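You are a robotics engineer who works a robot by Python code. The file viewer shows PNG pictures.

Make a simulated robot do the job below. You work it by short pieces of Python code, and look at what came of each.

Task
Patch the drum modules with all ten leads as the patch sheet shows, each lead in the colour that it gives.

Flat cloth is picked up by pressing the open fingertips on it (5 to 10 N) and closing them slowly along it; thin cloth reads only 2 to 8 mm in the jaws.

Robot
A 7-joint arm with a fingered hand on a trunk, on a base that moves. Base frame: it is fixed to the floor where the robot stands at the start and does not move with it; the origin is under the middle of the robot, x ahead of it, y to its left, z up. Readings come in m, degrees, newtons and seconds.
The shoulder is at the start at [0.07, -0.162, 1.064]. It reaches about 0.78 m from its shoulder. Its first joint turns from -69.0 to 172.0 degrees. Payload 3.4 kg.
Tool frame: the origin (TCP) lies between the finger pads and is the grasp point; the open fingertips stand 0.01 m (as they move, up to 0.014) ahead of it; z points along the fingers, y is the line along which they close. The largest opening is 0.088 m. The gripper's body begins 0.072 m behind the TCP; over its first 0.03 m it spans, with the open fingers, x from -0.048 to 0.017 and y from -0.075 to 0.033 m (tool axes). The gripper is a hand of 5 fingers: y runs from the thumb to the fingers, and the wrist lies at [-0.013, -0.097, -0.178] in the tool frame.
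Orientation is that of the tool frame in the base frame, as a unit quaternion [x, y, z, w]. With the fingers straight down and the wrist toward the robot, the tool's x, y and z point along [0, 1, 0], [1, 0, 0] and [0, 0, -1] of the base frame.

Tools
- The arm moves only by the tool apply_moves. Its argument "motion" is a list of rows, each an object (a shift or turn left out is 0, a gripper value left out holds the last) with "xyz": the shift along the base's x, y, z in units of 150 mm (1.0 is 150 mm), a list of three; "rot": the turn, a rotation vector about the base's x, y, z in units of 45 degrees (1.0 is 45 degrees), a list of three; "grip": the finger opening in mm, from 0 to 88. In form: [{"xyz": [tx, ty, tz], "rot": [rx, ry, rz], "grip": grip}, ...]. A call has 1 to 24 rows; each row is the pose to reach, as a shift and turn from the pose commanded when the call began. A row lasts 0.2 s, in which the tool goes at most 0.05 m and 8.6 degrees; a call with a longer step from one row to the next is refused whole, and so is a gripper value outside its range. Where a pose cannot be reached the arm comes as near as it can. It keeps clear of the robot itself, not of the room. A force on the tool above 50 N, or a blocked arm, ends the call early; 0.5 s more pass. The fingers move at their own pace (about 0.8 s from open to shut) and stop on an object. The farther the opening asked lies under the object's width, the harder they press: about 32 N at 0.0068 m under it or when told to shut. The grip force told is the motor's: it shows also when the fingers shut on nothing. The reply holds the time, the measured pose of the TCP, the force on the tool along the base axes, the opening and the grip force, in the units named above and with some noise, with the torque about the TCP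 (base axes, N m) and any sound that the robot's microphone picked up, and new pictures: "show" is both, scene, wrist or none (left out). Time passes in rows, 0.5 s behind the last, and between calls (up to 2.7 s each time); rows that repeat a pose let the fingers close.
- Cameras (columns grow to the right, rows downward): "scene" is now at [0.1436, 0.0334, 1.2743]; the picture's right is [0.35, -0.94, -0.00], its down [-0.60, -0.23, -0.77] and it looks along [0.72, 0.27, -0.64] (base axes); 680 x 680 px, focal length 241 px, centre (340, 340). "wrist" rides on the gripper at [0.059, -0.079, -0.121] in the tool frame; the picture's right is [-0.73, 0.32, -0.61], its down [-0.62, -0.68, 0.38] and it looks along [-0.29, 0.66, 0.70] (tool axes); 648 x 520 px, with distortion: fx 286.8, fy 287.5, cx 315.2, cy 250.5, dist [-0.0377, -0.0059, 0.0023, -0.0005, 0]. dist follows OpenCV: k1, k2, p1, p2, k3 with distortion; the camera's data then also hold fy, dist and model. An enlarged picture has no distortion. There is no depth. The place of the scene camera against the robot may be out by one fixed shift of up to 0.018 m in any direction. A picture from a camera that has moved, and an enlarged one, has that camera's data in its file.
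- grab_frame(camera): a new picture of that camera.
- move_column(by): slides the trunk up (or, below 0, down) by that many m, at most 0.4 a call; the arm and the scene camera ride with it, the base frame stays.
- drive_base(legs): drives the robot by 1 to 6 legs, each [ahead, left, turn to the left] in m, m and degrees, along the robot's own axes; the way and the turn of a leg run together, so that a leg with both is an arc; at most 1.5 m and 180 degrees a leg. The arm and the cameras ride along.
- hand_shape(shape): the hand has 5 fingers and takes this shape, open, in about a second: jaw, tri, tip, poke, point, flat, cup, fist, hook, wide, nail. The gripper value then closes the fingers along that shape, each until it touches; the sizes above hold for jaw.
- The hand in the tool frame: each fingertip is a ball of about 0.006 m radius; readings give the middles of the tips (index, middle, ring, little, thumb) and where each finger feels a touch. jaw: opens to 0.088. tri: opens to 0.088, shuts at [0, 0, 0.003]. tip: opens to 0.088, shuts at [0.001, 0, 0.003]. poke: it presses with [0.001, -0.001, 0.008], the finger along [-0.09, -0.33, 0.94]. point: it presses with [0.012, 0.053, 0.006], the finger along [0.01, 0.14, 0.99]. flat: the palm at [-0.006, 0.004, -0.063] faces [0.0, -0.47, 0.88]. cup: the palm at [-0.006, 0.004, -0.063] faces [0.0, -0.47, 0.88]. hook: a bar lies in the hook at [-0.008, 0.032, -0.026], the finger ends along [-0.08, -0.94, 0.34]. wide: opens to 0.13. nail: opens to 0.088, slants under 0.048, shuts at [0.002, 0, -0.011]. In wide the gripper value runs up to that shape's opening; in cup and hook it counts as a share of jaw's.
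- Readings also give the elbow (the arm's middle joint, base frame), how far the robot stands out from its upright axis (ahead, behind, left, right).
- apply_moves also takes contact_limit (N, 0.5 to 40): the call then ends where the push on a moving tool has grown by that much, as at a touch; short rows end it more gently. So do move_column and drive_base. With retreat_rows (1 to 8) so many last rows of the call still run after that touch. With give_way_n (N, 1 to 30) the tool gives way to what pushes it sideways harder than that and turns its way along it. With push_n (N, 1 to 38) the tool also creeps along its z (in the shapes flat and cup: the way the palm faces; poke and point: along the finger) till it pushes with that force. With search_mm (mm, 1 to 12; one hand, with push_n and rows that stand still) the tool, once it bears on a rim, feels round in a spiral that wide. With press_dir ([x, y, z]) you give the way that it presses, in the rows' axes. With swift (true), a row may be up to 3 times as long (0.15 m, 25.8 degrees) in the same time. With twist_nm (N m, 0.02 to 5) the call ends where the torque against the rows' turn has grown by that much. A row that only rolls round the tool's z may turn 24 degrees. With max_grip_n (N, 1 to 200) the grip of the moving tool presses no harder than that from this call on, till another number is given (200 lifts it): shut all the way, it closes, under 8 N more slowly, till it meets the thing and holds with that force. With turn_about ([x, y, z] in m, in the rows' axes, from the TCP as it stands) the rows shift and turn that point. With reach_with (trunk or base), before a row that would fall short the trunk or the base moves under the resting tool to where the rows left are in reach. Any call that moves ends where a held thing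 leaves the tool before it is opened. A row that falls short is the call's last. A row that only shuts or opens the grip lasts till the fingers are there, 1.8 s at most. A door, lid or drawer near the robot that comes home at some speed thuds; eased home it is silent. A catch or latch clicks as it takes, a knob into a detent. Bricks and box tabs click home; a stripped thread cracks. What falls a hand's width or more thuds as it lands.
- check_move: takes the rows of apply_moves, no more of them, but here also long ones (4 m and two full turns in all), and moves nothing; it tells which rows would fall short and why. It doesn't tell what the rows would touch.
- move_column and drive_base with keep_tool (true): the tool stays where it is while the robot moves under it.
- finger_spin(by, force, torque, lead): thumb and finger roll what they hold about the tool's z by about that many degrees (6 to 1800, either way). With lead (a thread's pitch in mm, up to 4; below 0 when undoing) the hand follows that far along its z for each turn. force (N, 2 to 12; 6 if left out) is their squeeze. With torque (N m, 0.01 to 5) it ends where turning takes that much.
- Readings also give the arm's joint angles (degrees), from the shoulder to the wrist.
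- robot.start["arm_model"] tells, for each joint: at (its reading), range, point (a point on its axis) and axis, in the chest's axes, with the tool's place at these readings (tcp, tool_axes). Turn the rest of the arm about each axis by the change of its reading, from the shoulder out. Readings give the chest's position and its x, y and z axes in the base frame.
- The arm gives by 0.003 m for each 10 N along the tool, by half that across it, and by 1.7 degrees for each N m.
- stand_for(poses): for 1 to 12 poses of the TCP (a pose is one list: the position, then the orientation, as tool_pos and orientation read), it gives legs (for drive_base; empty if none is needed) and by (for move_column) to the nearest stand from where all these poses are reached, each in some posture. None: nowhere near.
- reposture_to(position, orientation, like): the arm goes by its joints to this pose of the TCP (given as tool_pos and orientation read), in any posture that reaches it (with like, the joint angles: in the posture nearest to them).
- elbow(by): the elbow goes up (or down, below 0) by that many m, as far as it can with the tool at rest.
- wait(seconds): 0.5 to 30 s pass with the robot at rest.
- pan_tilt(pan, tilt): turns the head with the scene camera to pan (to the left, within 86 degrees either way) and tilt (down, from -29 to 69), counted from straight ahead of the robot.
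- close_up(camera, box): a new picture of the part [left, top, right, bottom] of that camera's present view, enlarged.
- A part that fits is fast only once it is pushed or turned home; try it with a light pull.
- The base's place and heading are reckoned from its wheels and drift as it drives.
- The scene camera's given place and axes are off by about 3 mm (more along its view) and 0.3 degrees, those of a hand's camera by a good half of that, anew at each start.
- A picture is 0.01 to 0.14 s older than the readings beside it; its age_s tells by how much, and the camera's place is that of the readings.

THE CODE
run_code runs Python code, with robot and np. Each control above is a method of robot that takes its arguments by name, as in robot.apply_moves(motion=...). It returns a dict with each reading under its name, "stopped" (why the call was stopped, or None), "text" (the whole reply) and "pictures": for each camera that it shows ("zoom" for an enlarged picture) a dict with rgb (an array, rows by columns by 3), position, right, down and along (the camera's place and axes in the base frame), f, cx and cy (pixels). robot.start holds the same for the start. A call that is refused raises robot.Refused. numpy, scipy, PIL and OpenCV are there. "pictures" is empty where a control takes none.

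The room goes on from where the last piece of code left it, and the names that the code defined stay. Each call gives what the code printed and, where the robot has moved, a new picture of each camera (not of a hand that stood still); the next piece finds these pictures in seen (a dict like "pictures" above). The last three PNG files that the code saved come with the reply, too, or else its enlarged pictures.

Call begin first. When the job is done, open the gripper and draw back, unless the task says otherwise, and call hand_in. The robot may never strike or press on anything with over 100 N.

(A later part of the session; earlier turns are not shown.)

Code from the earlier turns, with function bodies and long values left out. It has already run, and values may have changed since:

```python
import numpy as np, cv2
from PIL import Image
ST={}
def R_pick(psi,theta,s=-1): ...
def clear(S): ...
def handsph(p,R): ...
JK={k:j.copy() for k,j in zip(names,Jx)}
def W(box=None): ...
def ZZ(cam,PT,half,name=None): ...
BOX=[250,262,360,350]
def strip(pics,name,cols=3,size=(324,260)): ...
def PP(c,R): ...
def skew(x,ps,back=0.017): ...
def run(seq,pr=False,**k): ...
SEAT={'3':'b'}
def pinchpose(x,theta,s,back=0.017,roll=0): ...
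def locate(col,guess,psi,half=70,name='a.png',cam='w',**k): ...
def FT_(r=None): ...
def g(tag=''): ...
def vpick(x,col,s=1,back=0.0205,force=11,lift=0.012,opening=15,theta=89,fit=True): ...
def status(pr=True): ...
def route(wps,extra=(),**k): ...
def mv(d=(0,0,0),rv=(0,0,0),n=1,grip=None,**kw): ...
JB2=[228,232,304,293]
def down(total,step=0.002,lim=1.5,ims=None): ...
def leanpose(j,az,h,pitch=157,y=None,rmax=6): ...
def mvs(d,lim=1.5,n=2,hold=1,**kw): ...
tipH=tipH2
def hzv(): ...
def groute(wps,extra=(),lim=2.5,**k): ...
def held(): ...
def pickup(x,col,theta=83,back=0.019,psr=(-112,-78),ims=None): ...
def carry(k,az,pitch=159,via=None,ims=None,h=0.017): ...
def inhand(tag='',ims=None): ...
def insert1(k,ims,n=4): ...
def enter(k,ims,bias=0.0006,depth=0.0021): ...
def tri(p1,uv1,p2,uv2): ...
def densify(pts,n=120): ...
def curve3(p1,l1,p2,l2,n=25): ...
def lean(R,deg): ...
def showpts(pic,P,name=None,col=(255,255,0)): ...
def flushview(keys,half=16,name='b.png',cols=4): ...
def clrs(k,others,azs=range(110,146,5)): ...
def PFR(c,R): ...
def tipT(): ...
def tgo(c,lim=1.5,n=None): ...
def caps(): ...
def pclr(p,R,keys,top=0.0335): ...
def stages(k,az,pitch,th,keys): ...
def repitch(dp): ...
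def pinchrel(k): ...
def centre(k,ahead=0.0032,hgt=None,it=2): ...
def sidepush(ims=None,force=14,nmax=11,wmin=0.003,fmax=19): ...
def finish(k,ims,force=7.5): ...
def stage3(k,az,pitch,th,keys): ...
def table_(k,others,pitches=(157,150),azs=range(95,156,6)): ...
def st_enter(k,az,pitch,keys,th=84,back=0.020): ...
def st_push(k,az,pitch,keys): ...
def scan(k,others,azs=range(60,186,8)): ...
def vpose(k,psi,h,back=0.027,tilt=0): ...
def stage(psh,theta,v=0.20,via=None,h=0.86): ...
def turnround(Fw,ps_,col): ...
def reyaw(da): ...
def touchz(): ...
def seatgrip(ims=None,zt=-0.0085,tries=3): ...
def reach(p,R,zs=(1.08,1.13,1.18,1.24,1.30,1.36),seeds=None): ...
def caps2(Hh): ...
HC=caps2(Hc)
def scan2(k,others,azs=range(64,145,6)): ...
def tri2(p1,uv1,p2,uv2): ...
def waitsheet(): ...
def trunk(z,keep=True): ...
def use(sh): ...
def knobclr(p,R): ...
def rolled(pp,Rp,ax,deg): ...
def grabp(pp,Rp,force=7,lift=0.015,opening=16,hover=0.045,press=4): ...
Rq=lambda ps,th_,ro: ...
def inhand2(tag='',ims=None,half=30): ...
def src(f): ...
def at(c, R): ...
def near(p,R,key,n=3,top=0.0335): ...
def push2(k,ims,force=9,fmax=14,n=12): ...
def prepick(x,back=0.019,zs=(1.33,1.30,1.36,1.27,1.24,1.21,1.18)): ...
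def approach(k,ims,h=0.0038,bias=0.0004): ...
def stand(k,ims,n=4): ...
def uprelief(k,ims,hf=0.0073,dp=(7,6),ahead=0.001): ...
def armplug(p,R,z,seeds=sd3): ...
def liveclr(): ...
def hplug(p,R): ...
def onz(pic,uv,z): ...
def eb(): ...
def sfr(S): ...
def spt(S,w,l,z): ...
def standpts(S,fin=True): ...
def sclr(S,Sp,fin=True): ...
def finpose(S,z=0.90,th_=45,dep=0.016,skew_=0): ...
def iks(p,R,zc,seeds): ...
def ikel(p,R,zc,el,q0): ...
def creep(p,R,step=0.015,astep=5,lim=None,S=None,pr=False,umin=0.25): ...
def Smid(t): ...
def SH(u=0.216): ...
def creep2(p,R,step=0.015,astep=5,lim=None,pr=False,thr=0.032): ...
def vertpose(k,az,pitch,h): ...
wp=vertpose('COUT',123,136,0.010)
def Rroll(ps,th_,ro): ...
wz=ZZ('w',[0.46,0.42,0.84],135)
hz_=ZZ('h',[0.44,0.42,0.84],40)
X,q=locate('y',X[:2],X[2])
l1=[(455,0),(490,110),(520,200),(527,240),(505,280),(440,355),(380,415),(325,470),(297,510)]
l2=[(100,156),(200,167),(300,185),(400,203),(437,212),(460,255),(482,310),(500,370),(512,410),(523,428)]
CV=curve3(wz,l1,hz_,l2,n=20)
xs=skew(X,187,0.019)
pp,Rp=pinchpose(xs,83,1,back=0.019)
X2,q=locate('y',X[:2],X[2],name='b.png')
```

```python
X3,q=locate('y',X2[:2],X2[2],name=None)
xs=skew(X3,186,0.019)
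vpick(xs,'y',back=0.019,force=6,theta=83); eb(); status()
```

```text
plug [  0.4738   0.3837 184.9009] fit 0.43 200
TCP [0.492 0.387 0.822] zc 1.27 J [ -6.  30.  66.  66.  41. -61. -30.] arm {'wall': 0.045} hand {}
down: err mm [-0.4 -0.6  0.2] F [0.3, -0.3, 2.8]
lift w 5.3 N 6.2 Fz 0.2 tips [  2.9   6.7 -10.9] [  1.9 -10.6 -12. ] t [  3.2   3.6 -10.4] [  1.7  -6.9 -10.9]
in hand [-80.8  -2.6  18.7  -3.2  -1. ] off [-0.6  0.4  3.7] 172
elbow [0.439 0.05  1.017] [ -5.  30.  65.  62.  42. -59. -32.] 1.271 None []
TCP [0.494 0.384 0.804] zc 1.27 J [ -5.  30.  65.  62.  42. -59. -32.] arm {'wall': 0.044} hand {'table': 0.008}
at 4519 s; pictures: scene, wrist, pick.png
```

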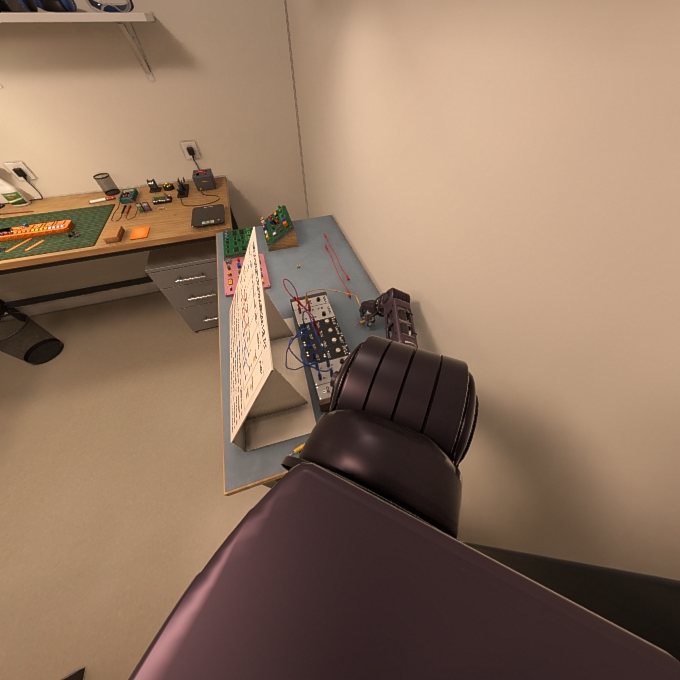

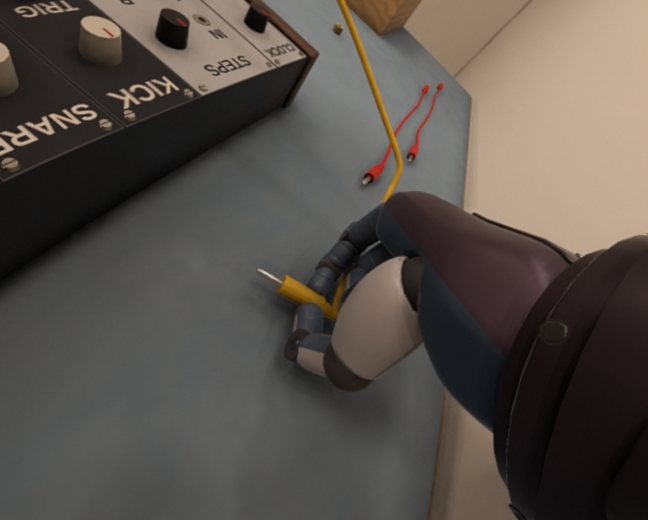

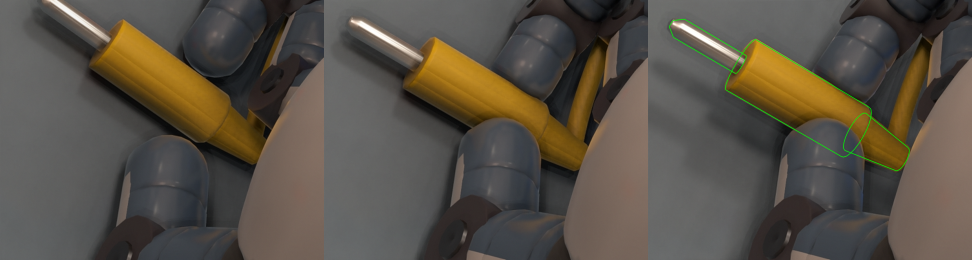

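```python
ims=[]
wps=[PP([0.485,0.375,0.85],R_pick(190,86,1)),PP([0.455,0.32,0.88],R_pick(-135,92,1)),PP([0.425,0.275,0.895],R_pick(-100,108,1))]
route(wps,extra=[PP([0.41,0.28,0.915],R_pick(-82,130,1))],step=0.015,astep=5,contact_limit=2); held(); eb(); inhand('a',ims); ims.append(ZZ('h',[0.42,0.40,0.87],50)); strip(ims,'a.png',cols=2)
```

```text
plan2 ['.', '.', '.'] margin 0.051 t 5.9
TCP [0.427 0.282 0.885] zc 1.27 J [-27.  24.  61.  98.  70. -81. -86.] arm {} hand {}
elbow [ 0.491 -0.039  1.025] [-27.  24.  61.  98.  70. -81. -86.] 1.271 None []
a hand [-81.2  -4.1  19.2  -2.2  -2.2] q 258 grip 0.005 6.3
at 4536 s; pictures: scene, wrist, a.png
```

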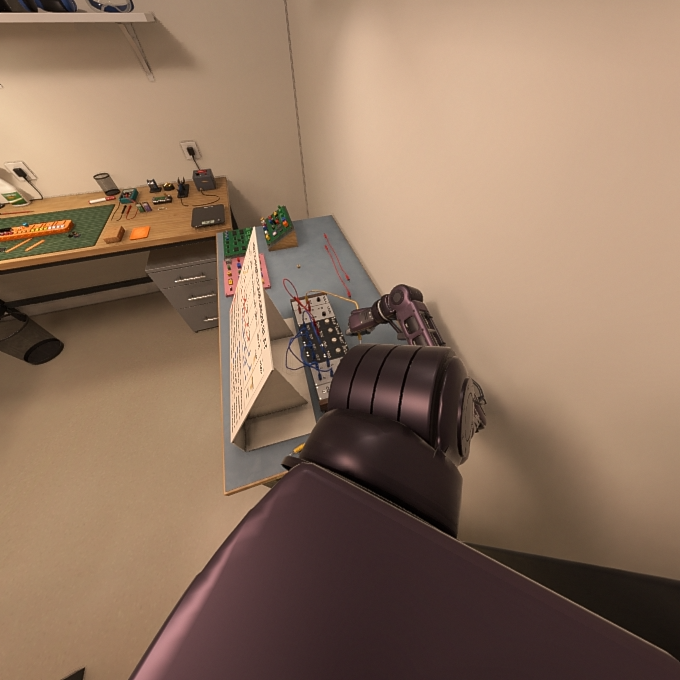

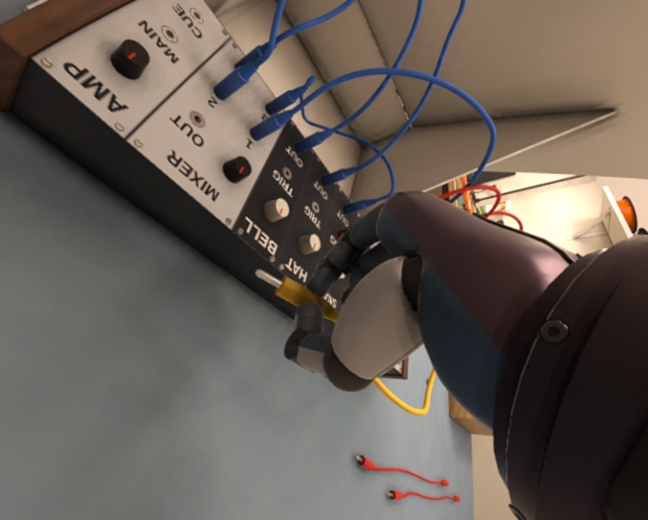

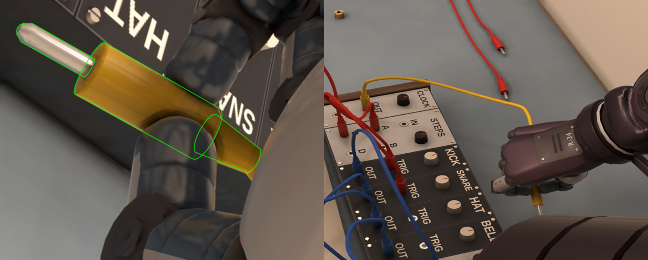

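```python
az=127; j=JK['IN']
w1=PP([0.41,0.29,0.915],R_pick(-82,130,1)); w2=PP([0.40,0.36,0.915],R_pick(-72,142,1)); w3=PP([j[0]+0.04,j[1]-0.03,0.915],R_pick(az-188,148,1))
run([w1,w2,('z',1.17)],step=0.015,astep=5,contact_limit=2); held(); eb()
h2=ZZ('h',[0.39,0.45,0.89],45); Image.fromarray(h2['rgb']).save('a.png')
```

```text
TCP [0.396 0.368 0.91 ] zc 1.17 J [ -22.   36.   66.   94.   90.  -81. -120.] arm {'wall': 0.043} hand {}
elbow [0.504 0.023 0.947] [ -22.   36.   66.   94.   90.  -81. -120.] 1.168 None []
at 4551 s; pictures: scene, wrist, a.png
```

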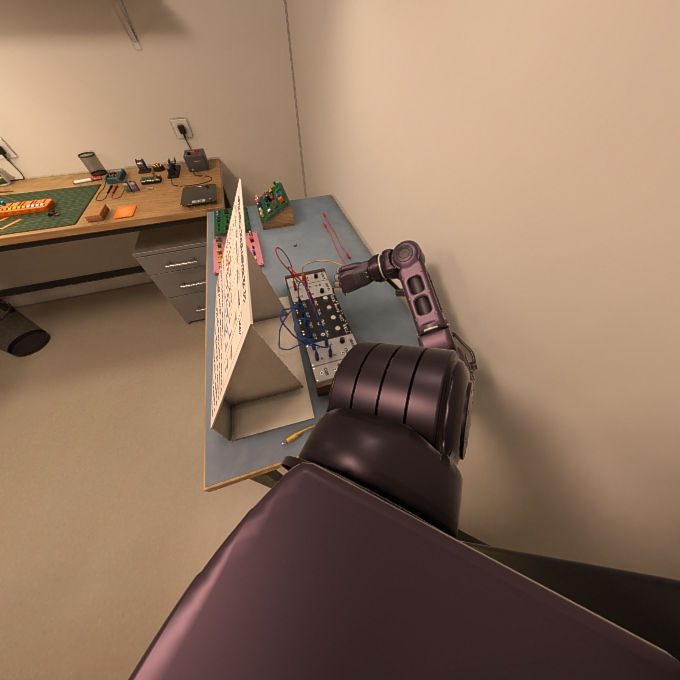

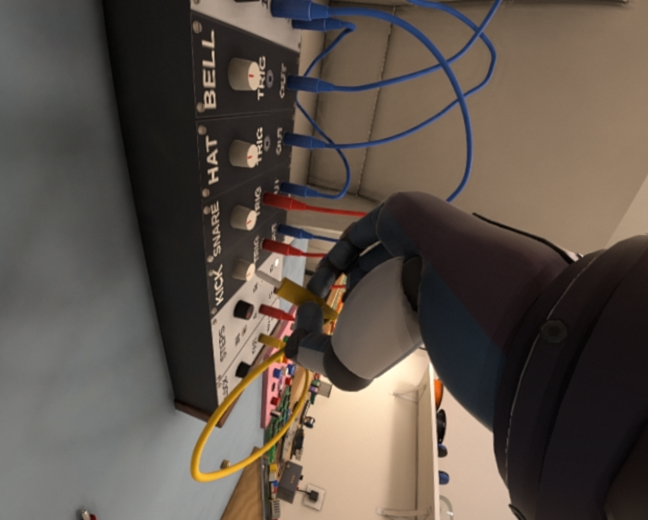

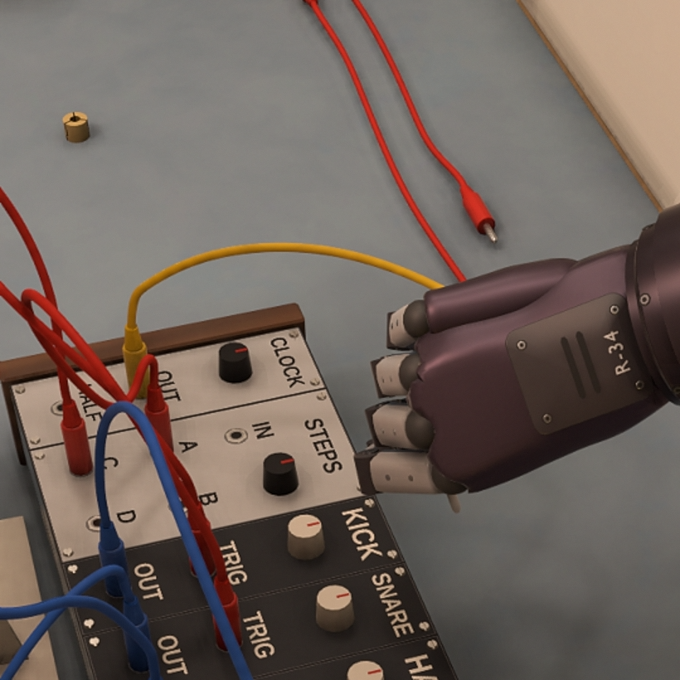

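```python
run([w3,('z',1.09)],step=0.015,astep=5,contact_limit=2); held(); eb()
ims=[]; inhand('',None)
wp=leanpose(j,az,0.012,157); print(knobclr(*wp),{k:round(float(v),4) for k,v in pclr(*wp,list(SEAT)).items() if v<0.02})
run([wp],step=0.012,astep=4,contact_limit=2); held(); ST.pop('reg',None); inhand2('',ims); ims.append(W(JB2)); strip(ims,'a.png')
```

```text
z 1.09 [ -19.   57.   58.   73.  107.  -81. -133.] err 0.0000 {'wall': 0.028}
Traceback (most recent call last):
  File "code652", line 1, in <module>
    run([w3,('z',1.09)],step=0.015,astep=5,contact_limit=2); held(); eb()
    ~~~^^^^^^^^^^^^^^^^^^^^^^^^^^^^^^^^^^^^^^^^^^^^^^^^^^^^
  File "code112", line 24, in run
    if not simseq(seq,pr=pr): raise RuntimeError('path check failed')
                              ^^^^^^^^^^^^^^^^^^^^^^^^^^^^^^^^^^^^^^^
RuntimeError: path check failed
at 4551 s; pictures: none, as the robot has not moved
```

```python
w3=PP([j[0]+0.036,j[1]-0.025,0.915],R_pick(126-188,148,1))
run([w3,('z',1.09)],step=0.015,astep=5,contact_limit=2); held(); eb()
ims=[]; inhand('',None)
wp=leanpose(j,az,0.012,157); print(knobclr(*wp),{k:round(float(v),4) for k,v in pclr(*wp,list(SEAT)).items() if v<0.02})
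run([wp],step=0.012,astep=4,contact_limit=2); held(); ST.pop('reg',None); inhand2('',ims); ims.append(W(JB2)); strip(ims,'a.png')
```

```text
TCP [0.377 0.444 0.91 ] zc 1.09 J [ -17.   57.   58.   74.  105.  -81. -132.] arm {'wall': 0.032} hand {}
elbow [0.513 0.107 0.94 ] [ -17.   57.   58.   74.  105.  -81. -132.] 1.09 None []
 hand [-80.4  -2.5  18.9  -3.3  -2. ] q 213 grip 0.005 6.0
0.024852572395930486 {'A': 0.0135}
TCP [0.335 0.471 0.889] zc 1.09 J [  -4.   62.   38.   56.  120.  -80. -153.] arm {} hand {}
 hand [-81.1  -2.8  19.   -3.1  -2.1] q 230 grip 0.005 6.4
   refined [-81.6  -3.1  19.1  -3.   -2.1] 405
at 4567 s; pictures: scene, wrist, a.png
```

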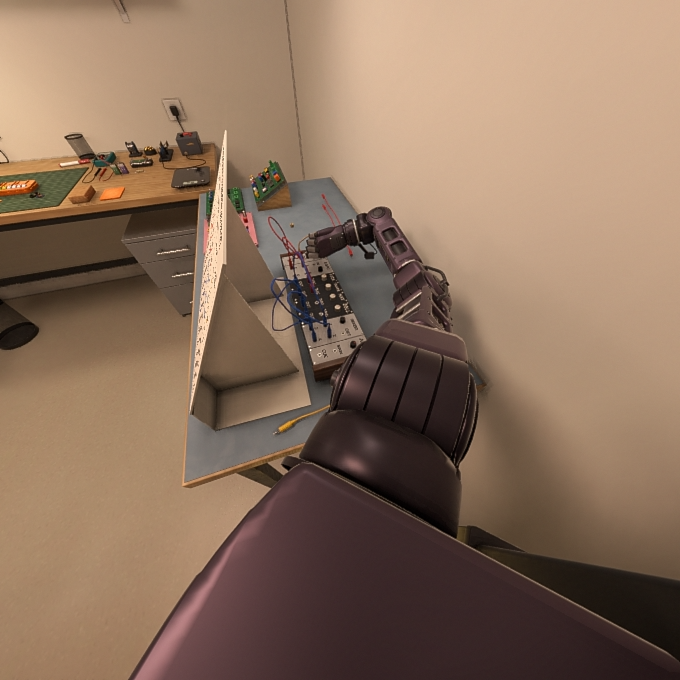

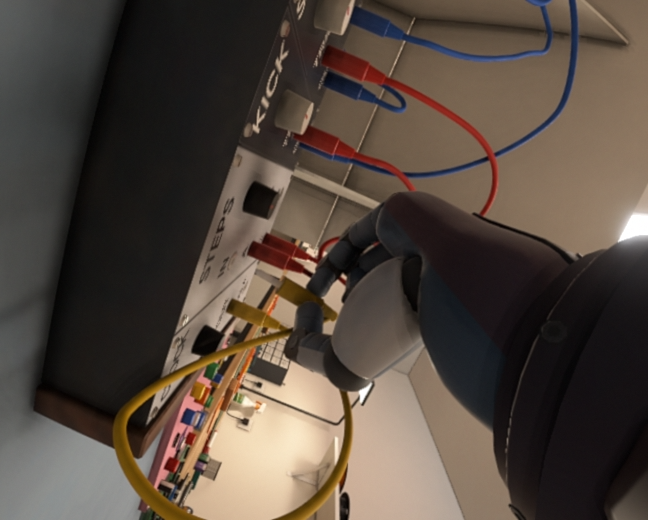

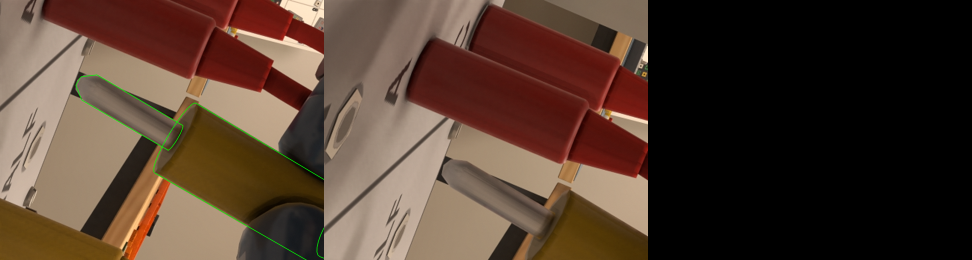

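```python
ims=[]; e=approach('IN',ims); e=enter('IN',ims,bias=0.0004); strip(ims,'a.png',cols=2)
```

```text
tip [ 1.4 -0.6 12.7] depth -1.5 side 0.1 n 3 reg [ 0.2 -1.7 -0.6] axis [  9.1 -11.3] camz 31
[ 0.9 -1.  -0.1] None
 hand [-81.6  -3.1  19.1  -3.   -2.2] q 218 grip 0.005 5.7
   refined [-82.1  -3.5  19.   -3.3  -1.9] 379
tip [-3.3  1.2  3.6] depth 3.5 side 0.1 n 2 reg [ 0.2 -1.7 -0.6] axis [  9.7 -11.3] camz 22
tip [-3.3  1.2  3.6] depth 3.5 side 0.1 n 2 reg [ 0.2 -1.7 -0.6] axis [  9.7 -11.3] camz 22
tip [ 1.4 -1.   3.8] depth -1.6 side 0.5 n 2 reg [ 0.2 -1.7 -0.6] axis [  9.7 -11.4] camz 23
1.2 [0.5, -0.5, 0.0] None 0.005 | 2.4 [0.1, -0.4, -0.2] None 0.005 | 3.6 [0.4, 0.5, 0.0] None 0.005 | 4.7 [0.1, -0.9, 0.4] STOP 0.0048 | 
 hand [-81.7  -2.7  19.   -2.8  -2.3] q 214 grip 0.0048 6.0
tip [ 0.8 -2.5 -1.6]
at 4573 s; pictures: scene, wrist, a.png
```

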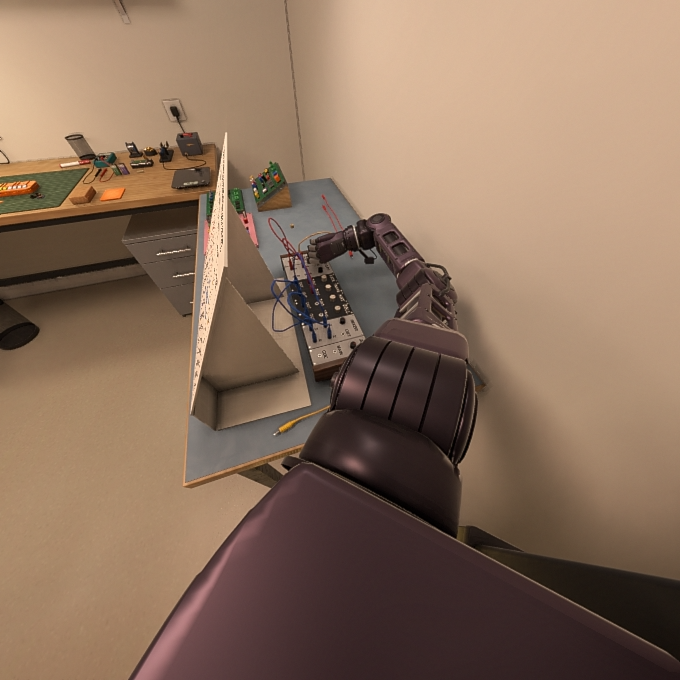

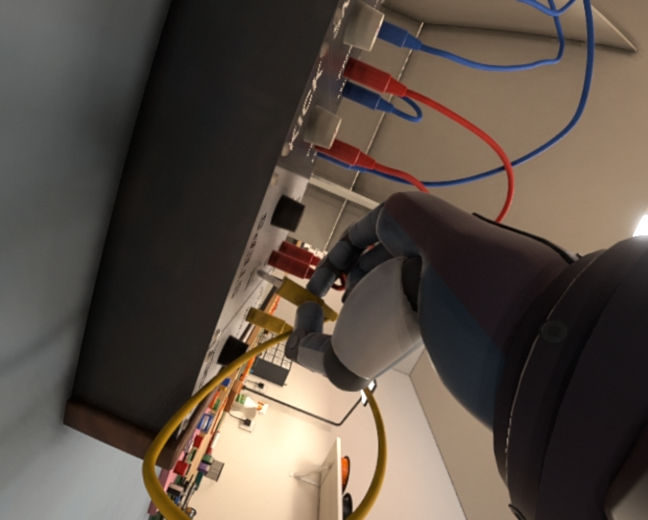

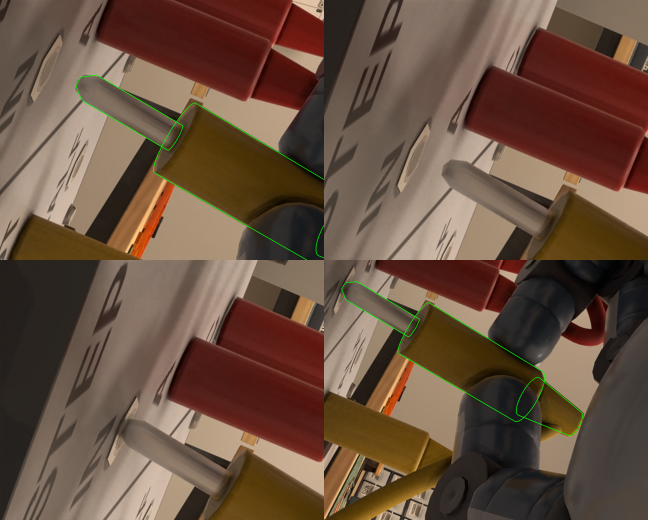

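```python
z=W([245,255,285,287]); e=tipH('IN'); Image.fromarray(z['rgb']).save('a.png'); print(FT_().round(1))
```

```text
tip [ 0.8 -2.5 -1.6] depth -1.6 side 2.0 n 1 reg [ 0.2 -1.7 -0.6] axis [  8.8 -11.6] camz 19
[ 0.  -0.9  0.4]
at 4573 s; pictures: a.png
```

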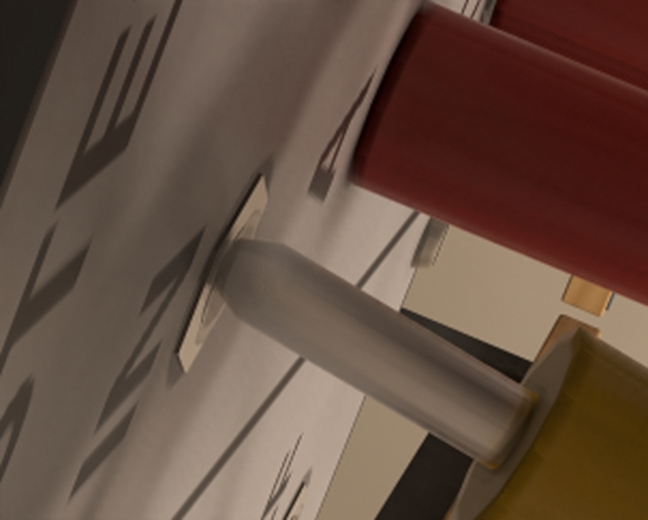

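```python
r,d=down(0.0016,step=0.0008,lim=1.8); z=W([245,255,285,287]); Image.fromarray(z['rgb']).save('a.png'); g('')
```

```text
0.8 [-0.3, 0.6, 1.7] None 0.0048 | 1.6 [0.4, 0.5, 3.5] None 0.0048 | 
 w 4.8 N 5.8 Fz 3.5 tips [  3.7   6.2 -11.2] [  1.9 -10.6 -12. ] t [ 1.8  3.3 -8.9] [  3.3  -6.1 -10.3]
at 4574 s; pictures: scene, wrist, a.png
```

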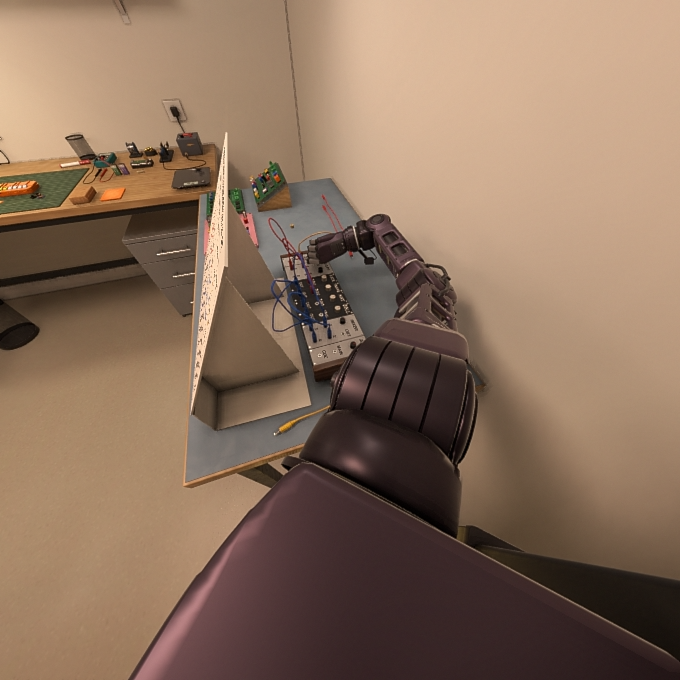

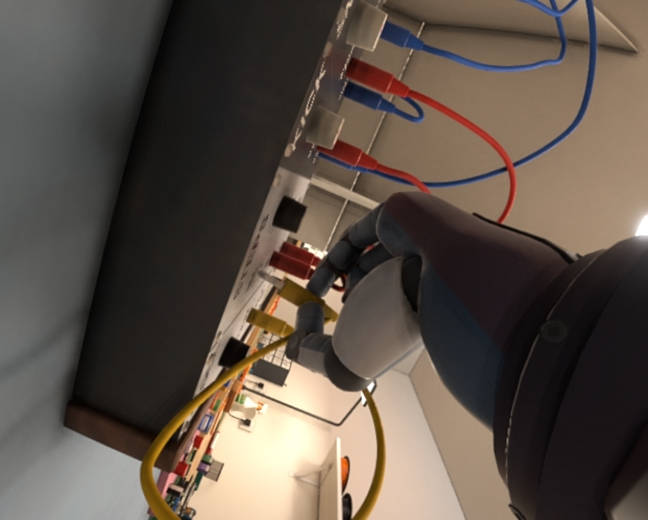

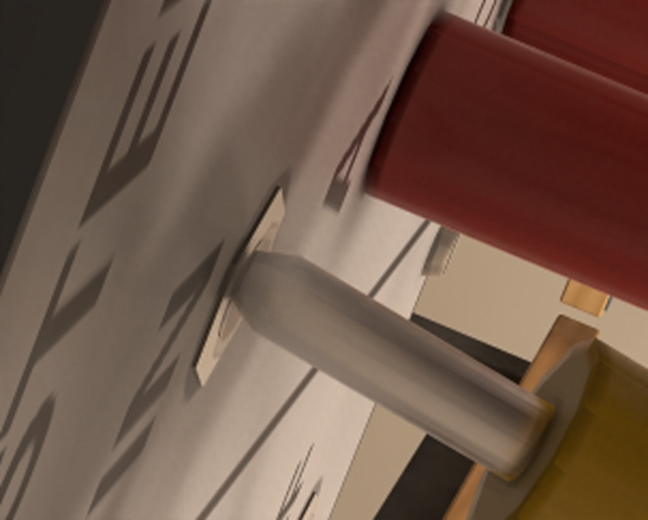

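```python
mv([0,0,0.003],n=2); e,dv,side,ax=tipH('IN'); z0=W([245,255,285,287])
mvs(dv*0.0018-side*0.0007); e,dv,side,ax=tipH('IN'); z1=W([245,255,285,287]); strip([z0,z1],'a.png',cols=2); print(dv,side)
```

```text
tip [ 2.8 -3.9 -1.1] depth -4.0 side 2.7 n 1 reg [ 0.2 -1.7 -0.6] axis [  8.9 -11.6] camz 19
tip [ 0.3 -0.   1.4] depth -0.3 side -0.1 n 2 reg [ 0.2 -1.7 -0.6] axis [  8.8 -11.6] camz 20
[-0.9393  0.3431  0.    ] [-0.3431 -0.9393  0.    ]
at 4576 s; pictures: scene, wrist, a.png
```

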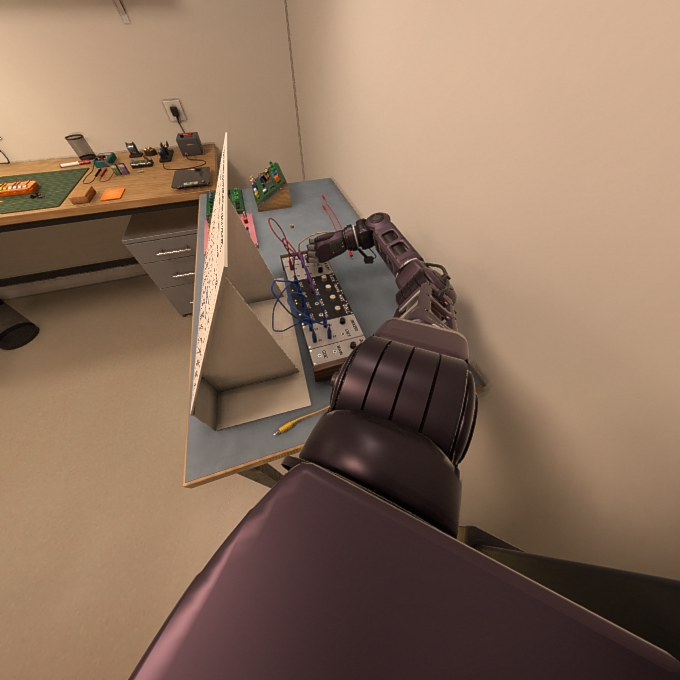

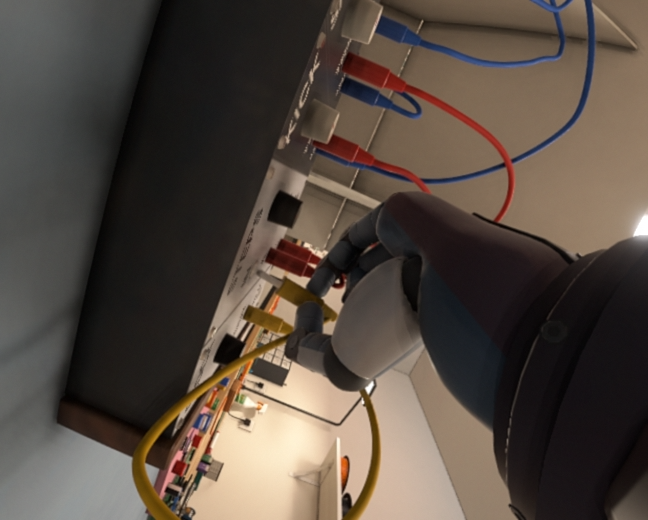

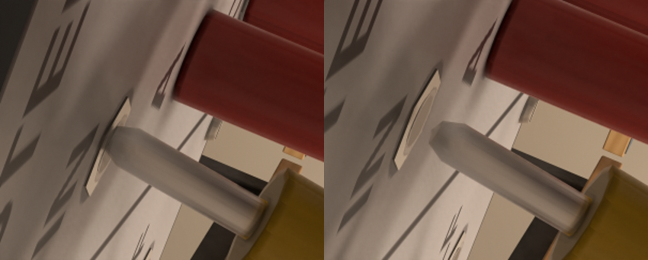

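```python
r,d=down(0.0024,step=0.0012,lim=1.8); z0=W([245,255,285,287]); e=tipH('IN')
r,d=down(0.0016,step=0.0016,lim=1.8); z1=W([245,255,285,287]); strip([z0,z1],'a.png',cols=2); g('')
```

```text
1.2 [0.5, -0.6, -1.0] None 0.0047 | 2.4 [-0.5, -1.1, -0.5] None 0.0047 | 
tip [-0.2  0.1 -1.8] depth 0.2 side 0.0 n 2 reg [ 0.2 -1.7 -0.6] axis [  8.8 -11.5] camz 17
1.6 [-0.3, 0.6, 1.1] None 0.0047 | 
 w 4.7 N 6.0 Fz 1.1 tips [  3.7   6.2 -11.2] [  1.9 -10.6 -12. ] t [ 2.5  2.2 -9.2] [  1.9  -6.6 -10.6]
at 4578 s; pictures: scene, wrist, a.png
```

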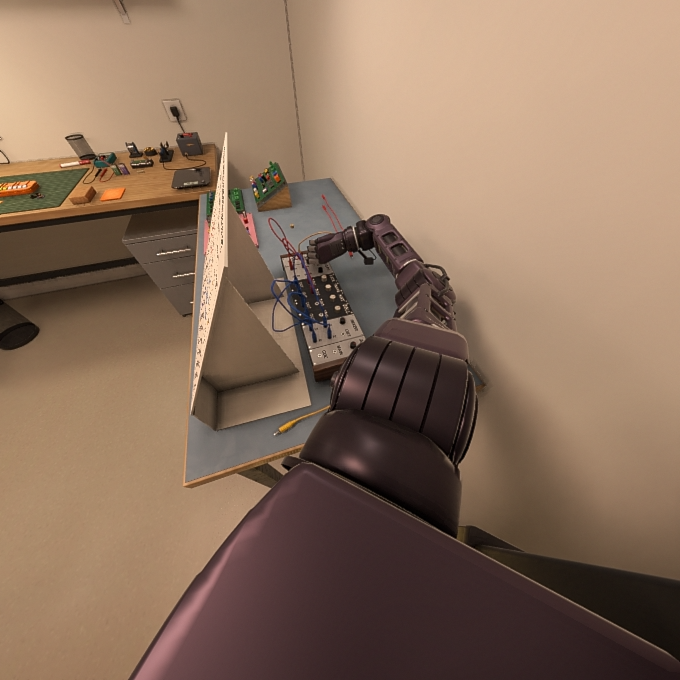

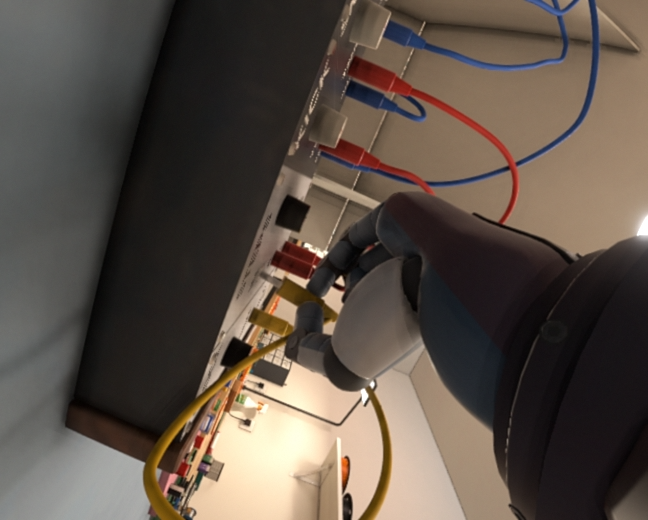

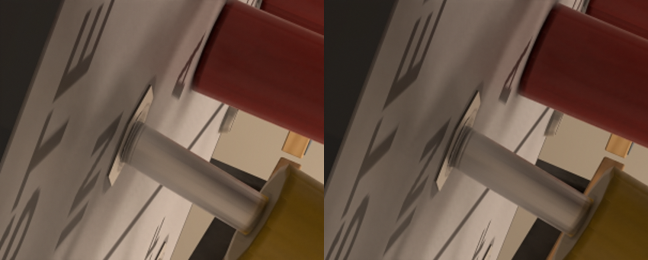

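```python
ims=[]; stand('IN',ims); strip(ims,'a.png'); eb()
```

```text
draw [ 5.4 -7.1  0. ]
[ 0.7 -0.3  0.9] 0.0047 | [-0.   0.6  1. ] 0.0047 | [0.4 1.2 0.7] 0.0046 | [-0.4 -0.2  1.6] 0.0046 |  hand [-68.3  -4.2  18.5  -4.5  -1.5] q 182 grip 0.0046 6.4
[-0.4 -1.3 -3. ] [ 2.  -0.3]
 w 4.6 N 6.4 Fz 1.6 tips [  3.7   6.2 -11.2] [  1.9 -10.6 -12. ] t [ 1.6  3.5 -7.3] [ 1.5 -7.1 -8.1]
[-0.1 -0.3  2.6] 0.0046 [] | [-0.1 -0.1  3.1] 0.0046 [] | [ 0.4 -0.9  3.5] 0.0046 [] | [ 0.3 -0.5  3. ] 0.0046 [] | 
elbow [0.496 0.138 0.957] [  -9.   62.   34.   54.  126.  -77. -158.] 1.091 None []
at 4584 s; pictures: scene, wrist, a.png
```

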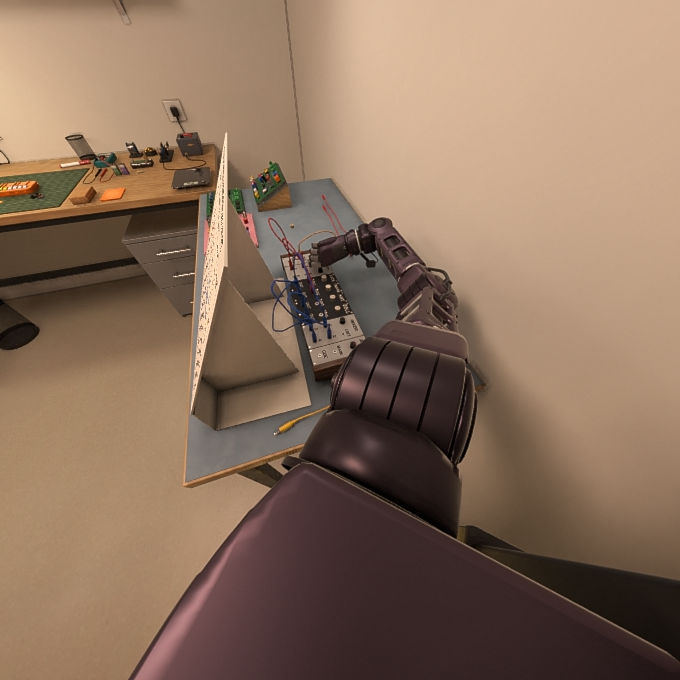

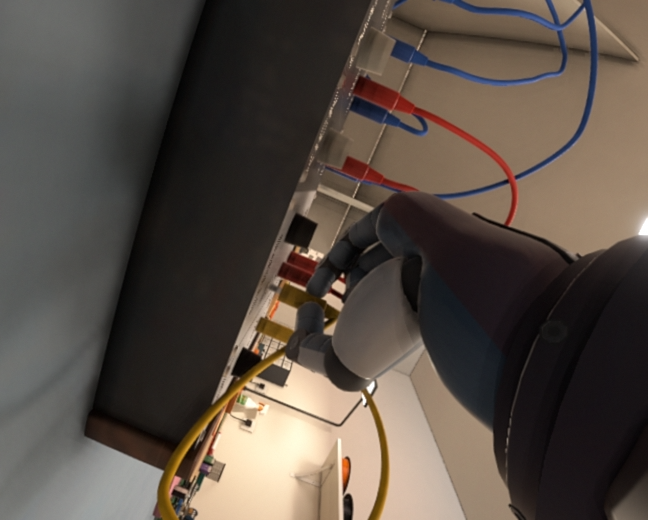

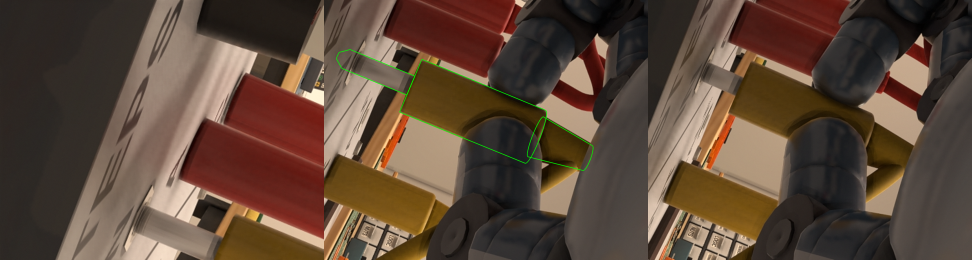

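```python
ims=[]; o=uprelief('IN',ims,dp=(7,6)); ims.append(W(BOX)); strip(ims,'a.png',cols=2)
```

```text
pitch 149.9818598371256
pitch 144.31737309578568
n 3 jack ahead 2.3 side -2.7 pinch height 28.9
n 3 jack ahead 1.0 side 0.1 pinch height 34.8
n 3 jack ahead 1.0 side 0.1 pinch height 34.8
 hand [-57.8  -3.   27.5  -3.1  -0.2] q 163 grip 0.0111 0.1
outward offset mm 3.3 back 27.8
TCP [0.341 0.468 0.876] zc 1.09 J [  -9.   71.   24.   53.  129.  -77. -148.] arm {'wall': 0.047} hand {}
at 4593 s; pictures: scene, wrist, a.png
```

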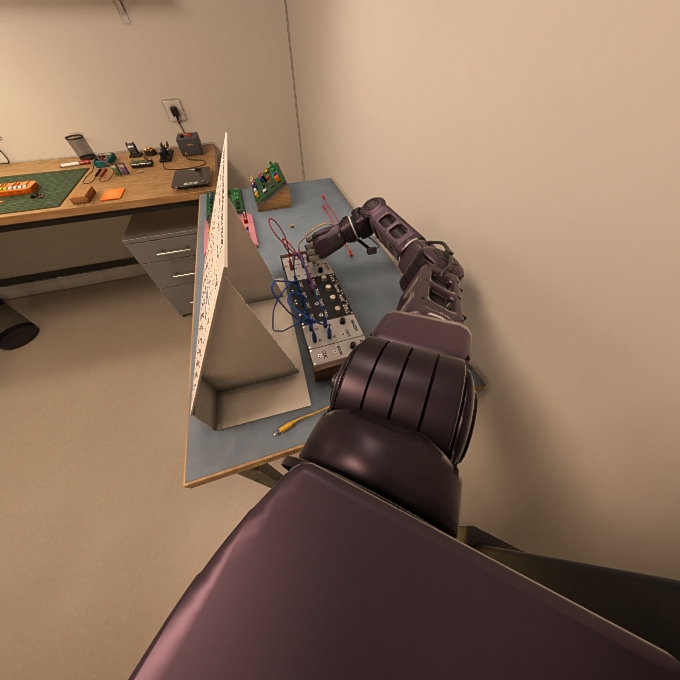

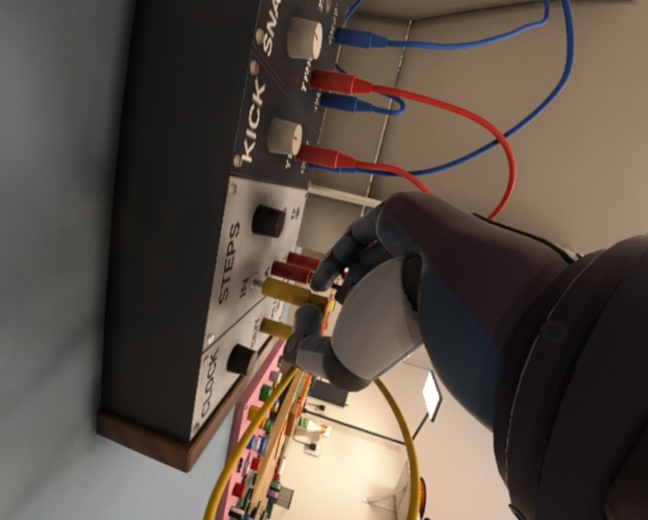

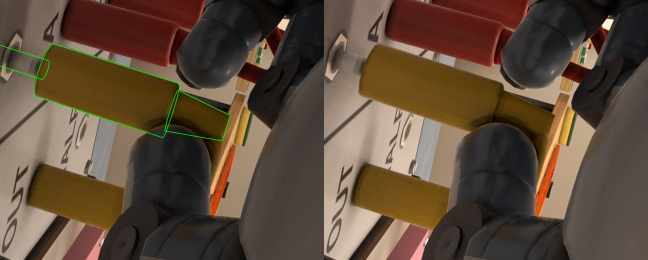

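```python
ims=[]; mvs(hzv()*0.0014,lim=0); pinchrel('IN')
r=mv(grip=0,n=6,max_grip_n=4); g('4N'); print(FT_().round(1)); ims.append(W(BOX)); strip(ims,'a.png',cols=2)
```

```text
n 3 jack ahead -1.9 side 0.2 pinch height 34.8
4N w 4.0 N 4.1 Fz -0.3 tips [ 3.   6.6 -9.6] [  1.8  -9.3 -10.8] t [  4.8   3.  -10. ] [  3.3  -4.2 -10.7]
[-0.2  0.4 -0.3]
at 4596 s; pictures: scene, wrist, a.png
```

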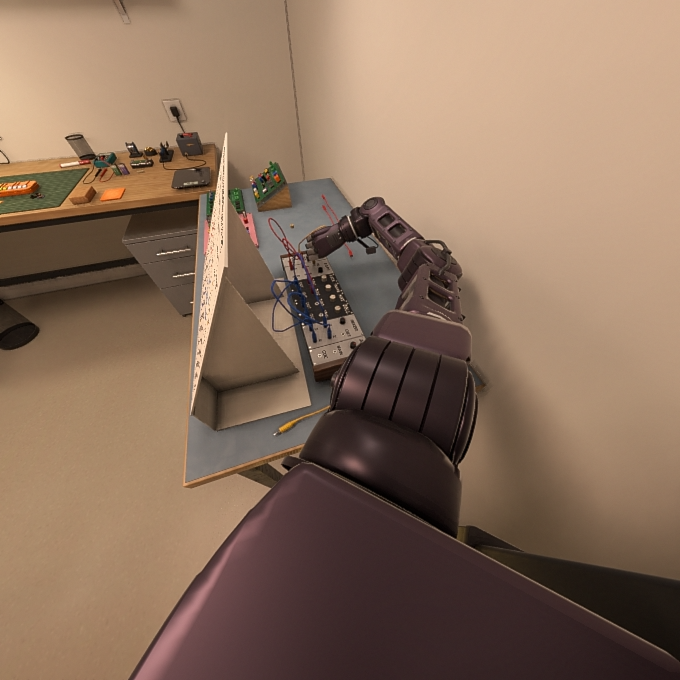

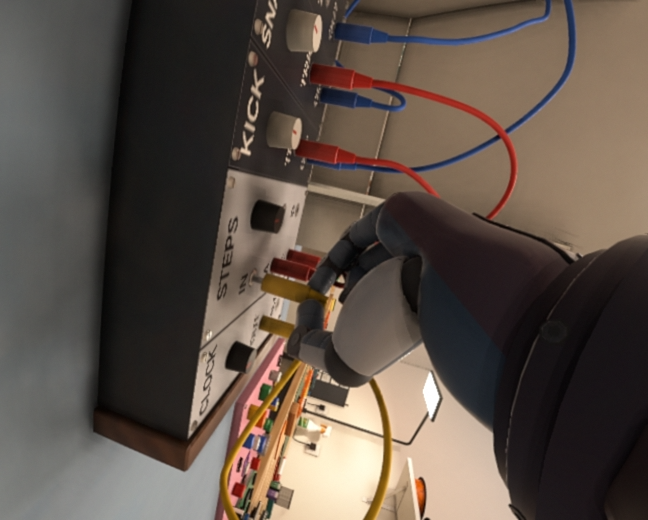

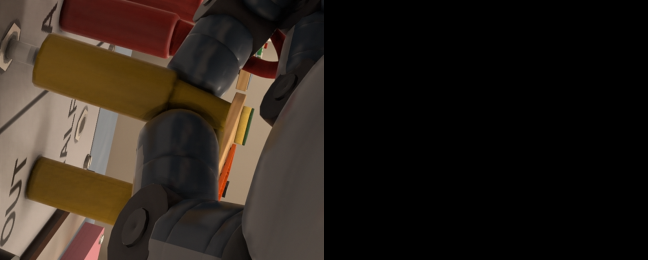

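```python
ims=[]; r=mv(grip=10,n=3,max_grip_n=5); mvs(-hzv()*0.0008+[0,0,-0.0005],lim=0); pinchrel('IN')
r=mv(grip=0,n=6,max_grip_n=4); g('4N'); print(FT_().round(1)); ims.append(W(BOX)); strip(ims,'a.png',cols=2)
```

```text
n 3 jack ahead -1.4 side -0.1 pinch height 34.0
4N w 2.9 N 4.3 Fz 1.0 tips [  2.5   7.4 -10.8] [  1.5  -8.6 -12.1] t [ 5.1  4.2 -9.8] [  3.8  -5.2 -10.4]
[-0.8 -0.7  1. ]
at 4600 s; pictures: scene, wrist, a.png
```

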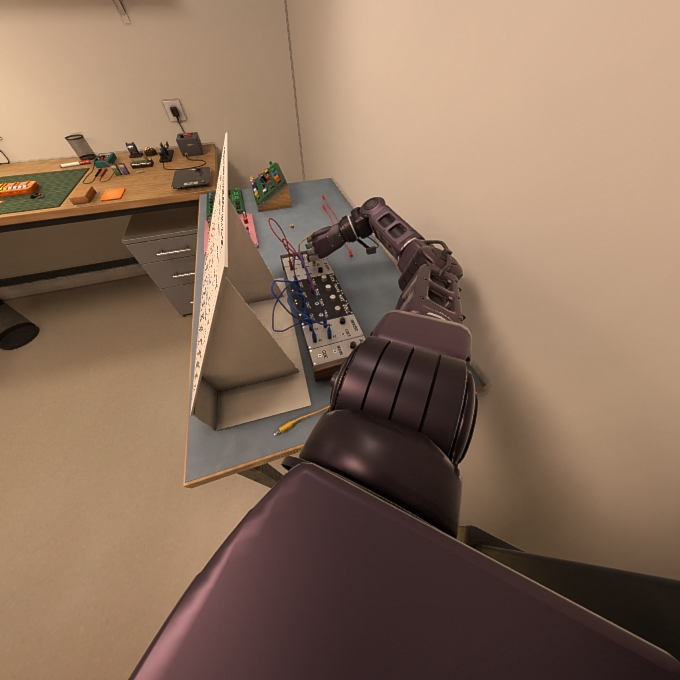

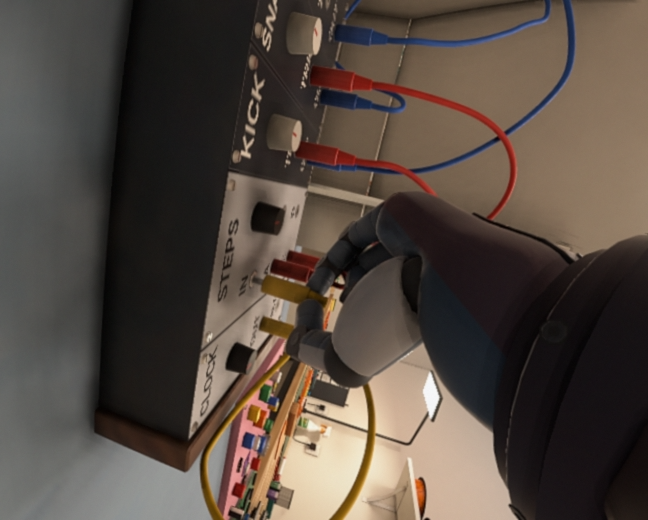

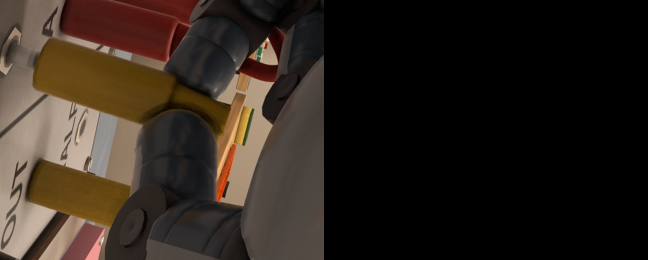

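```python
ims=[]; r=mv(grip=10,n=3,max_grip_n=5); mvs(-hzv()*0.001,lim=0); pinchrel('IN')
r=mv(grip=0,n=6,max_grip_n=4); g('4N'); print(FT_().round(1)); ims.append(W(BOX)); tz=touchz(); print(tz)
strip(ims,'a.png',cols=2)
```

```text
n 3 jack ahead -0.2 side -0.6 pinch height 34.4
4N w 3.2 N 4.5 Fz 1.6 tips [  2.2   5.8 -10.8] [  2.1  -8.5 -12.8] t [ 4.3  4.2 -7.5] [ 5.6 -5.2 -8.1]
[-0.3 -0.4  1.6]
[[ 0.0043  0.0042 -0.0075]
 [ 0.0056 -0.0052 -0.0081]]
at 4603 s; pictures: scene, wrist, a.png
```

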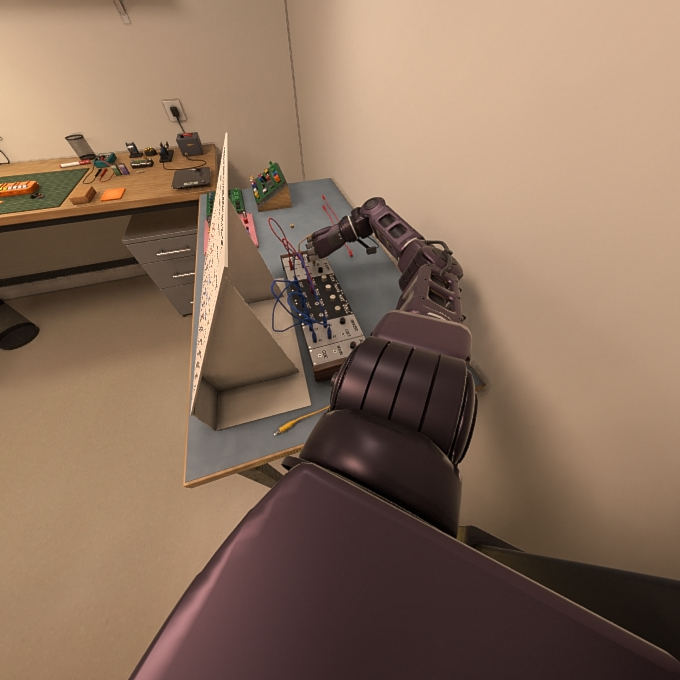

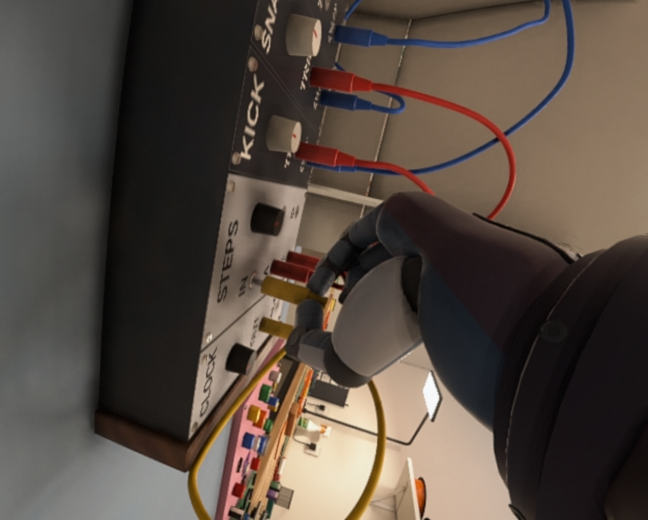

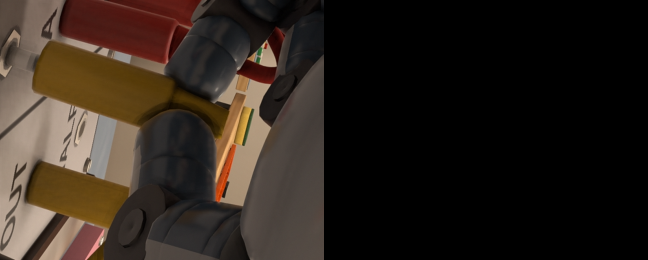

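```python
ims=[]; ok=push2('IN',ims,force=9,n=14); g(''); ims.append(W(BOX)); strip(ims,'a.png',cols=2); eb()
```

```text
firm w 3.4 N 8.8 Fz 0.3 tips [  2.2   5.8 -10.8] [  2.1  -8.5 -12.8] t [ 5.6  3.7 -7.5] [ 5.3 -4.5 -6.9]
0 [-0.7  0.2  1.5] 0.0034 [] | 1 [-0.2  0.3  4.3] 0.0034 [] | 2 [-0.4  0.1  4.6] 0.0034 [] | 3 [ 0.3 -0.5  5.9] 0.0032 [] | 4 [-0.1 -0.4  7.4] 0.0032 [] | 5 [-0.  -0.1  9. ] 0.0034 [] | 6 [0.  0.2 6.5] 0.0038 [] | 7 [-0.1 -0.3  6.8] 0.0038 ['heard: snap'] | 8 [-1.  -0.2  8.5] 0.0038 [] | 9 [-0.7  0.7  9.5] 0.0038 [] | 10 [ 0.   1.4 11.8] 0.004 [] | snap True
unloaded [0.2, -0.8, 1.1]
 w 4.0 N 9.4 Fz 1.1 tips [  3.    6.5 -10.7] [  1.8  -8.4 -11.8] t [ 5.6  3.6 -7.1] [ 5.6 -4.7 -7.5]
elbow [0.496 0.154 0.995] [  -7.   70.   23.   52.  129.  -77. -149.] 1.09 None []
at 4612 s; pictures: scene, wrist, a.png
```

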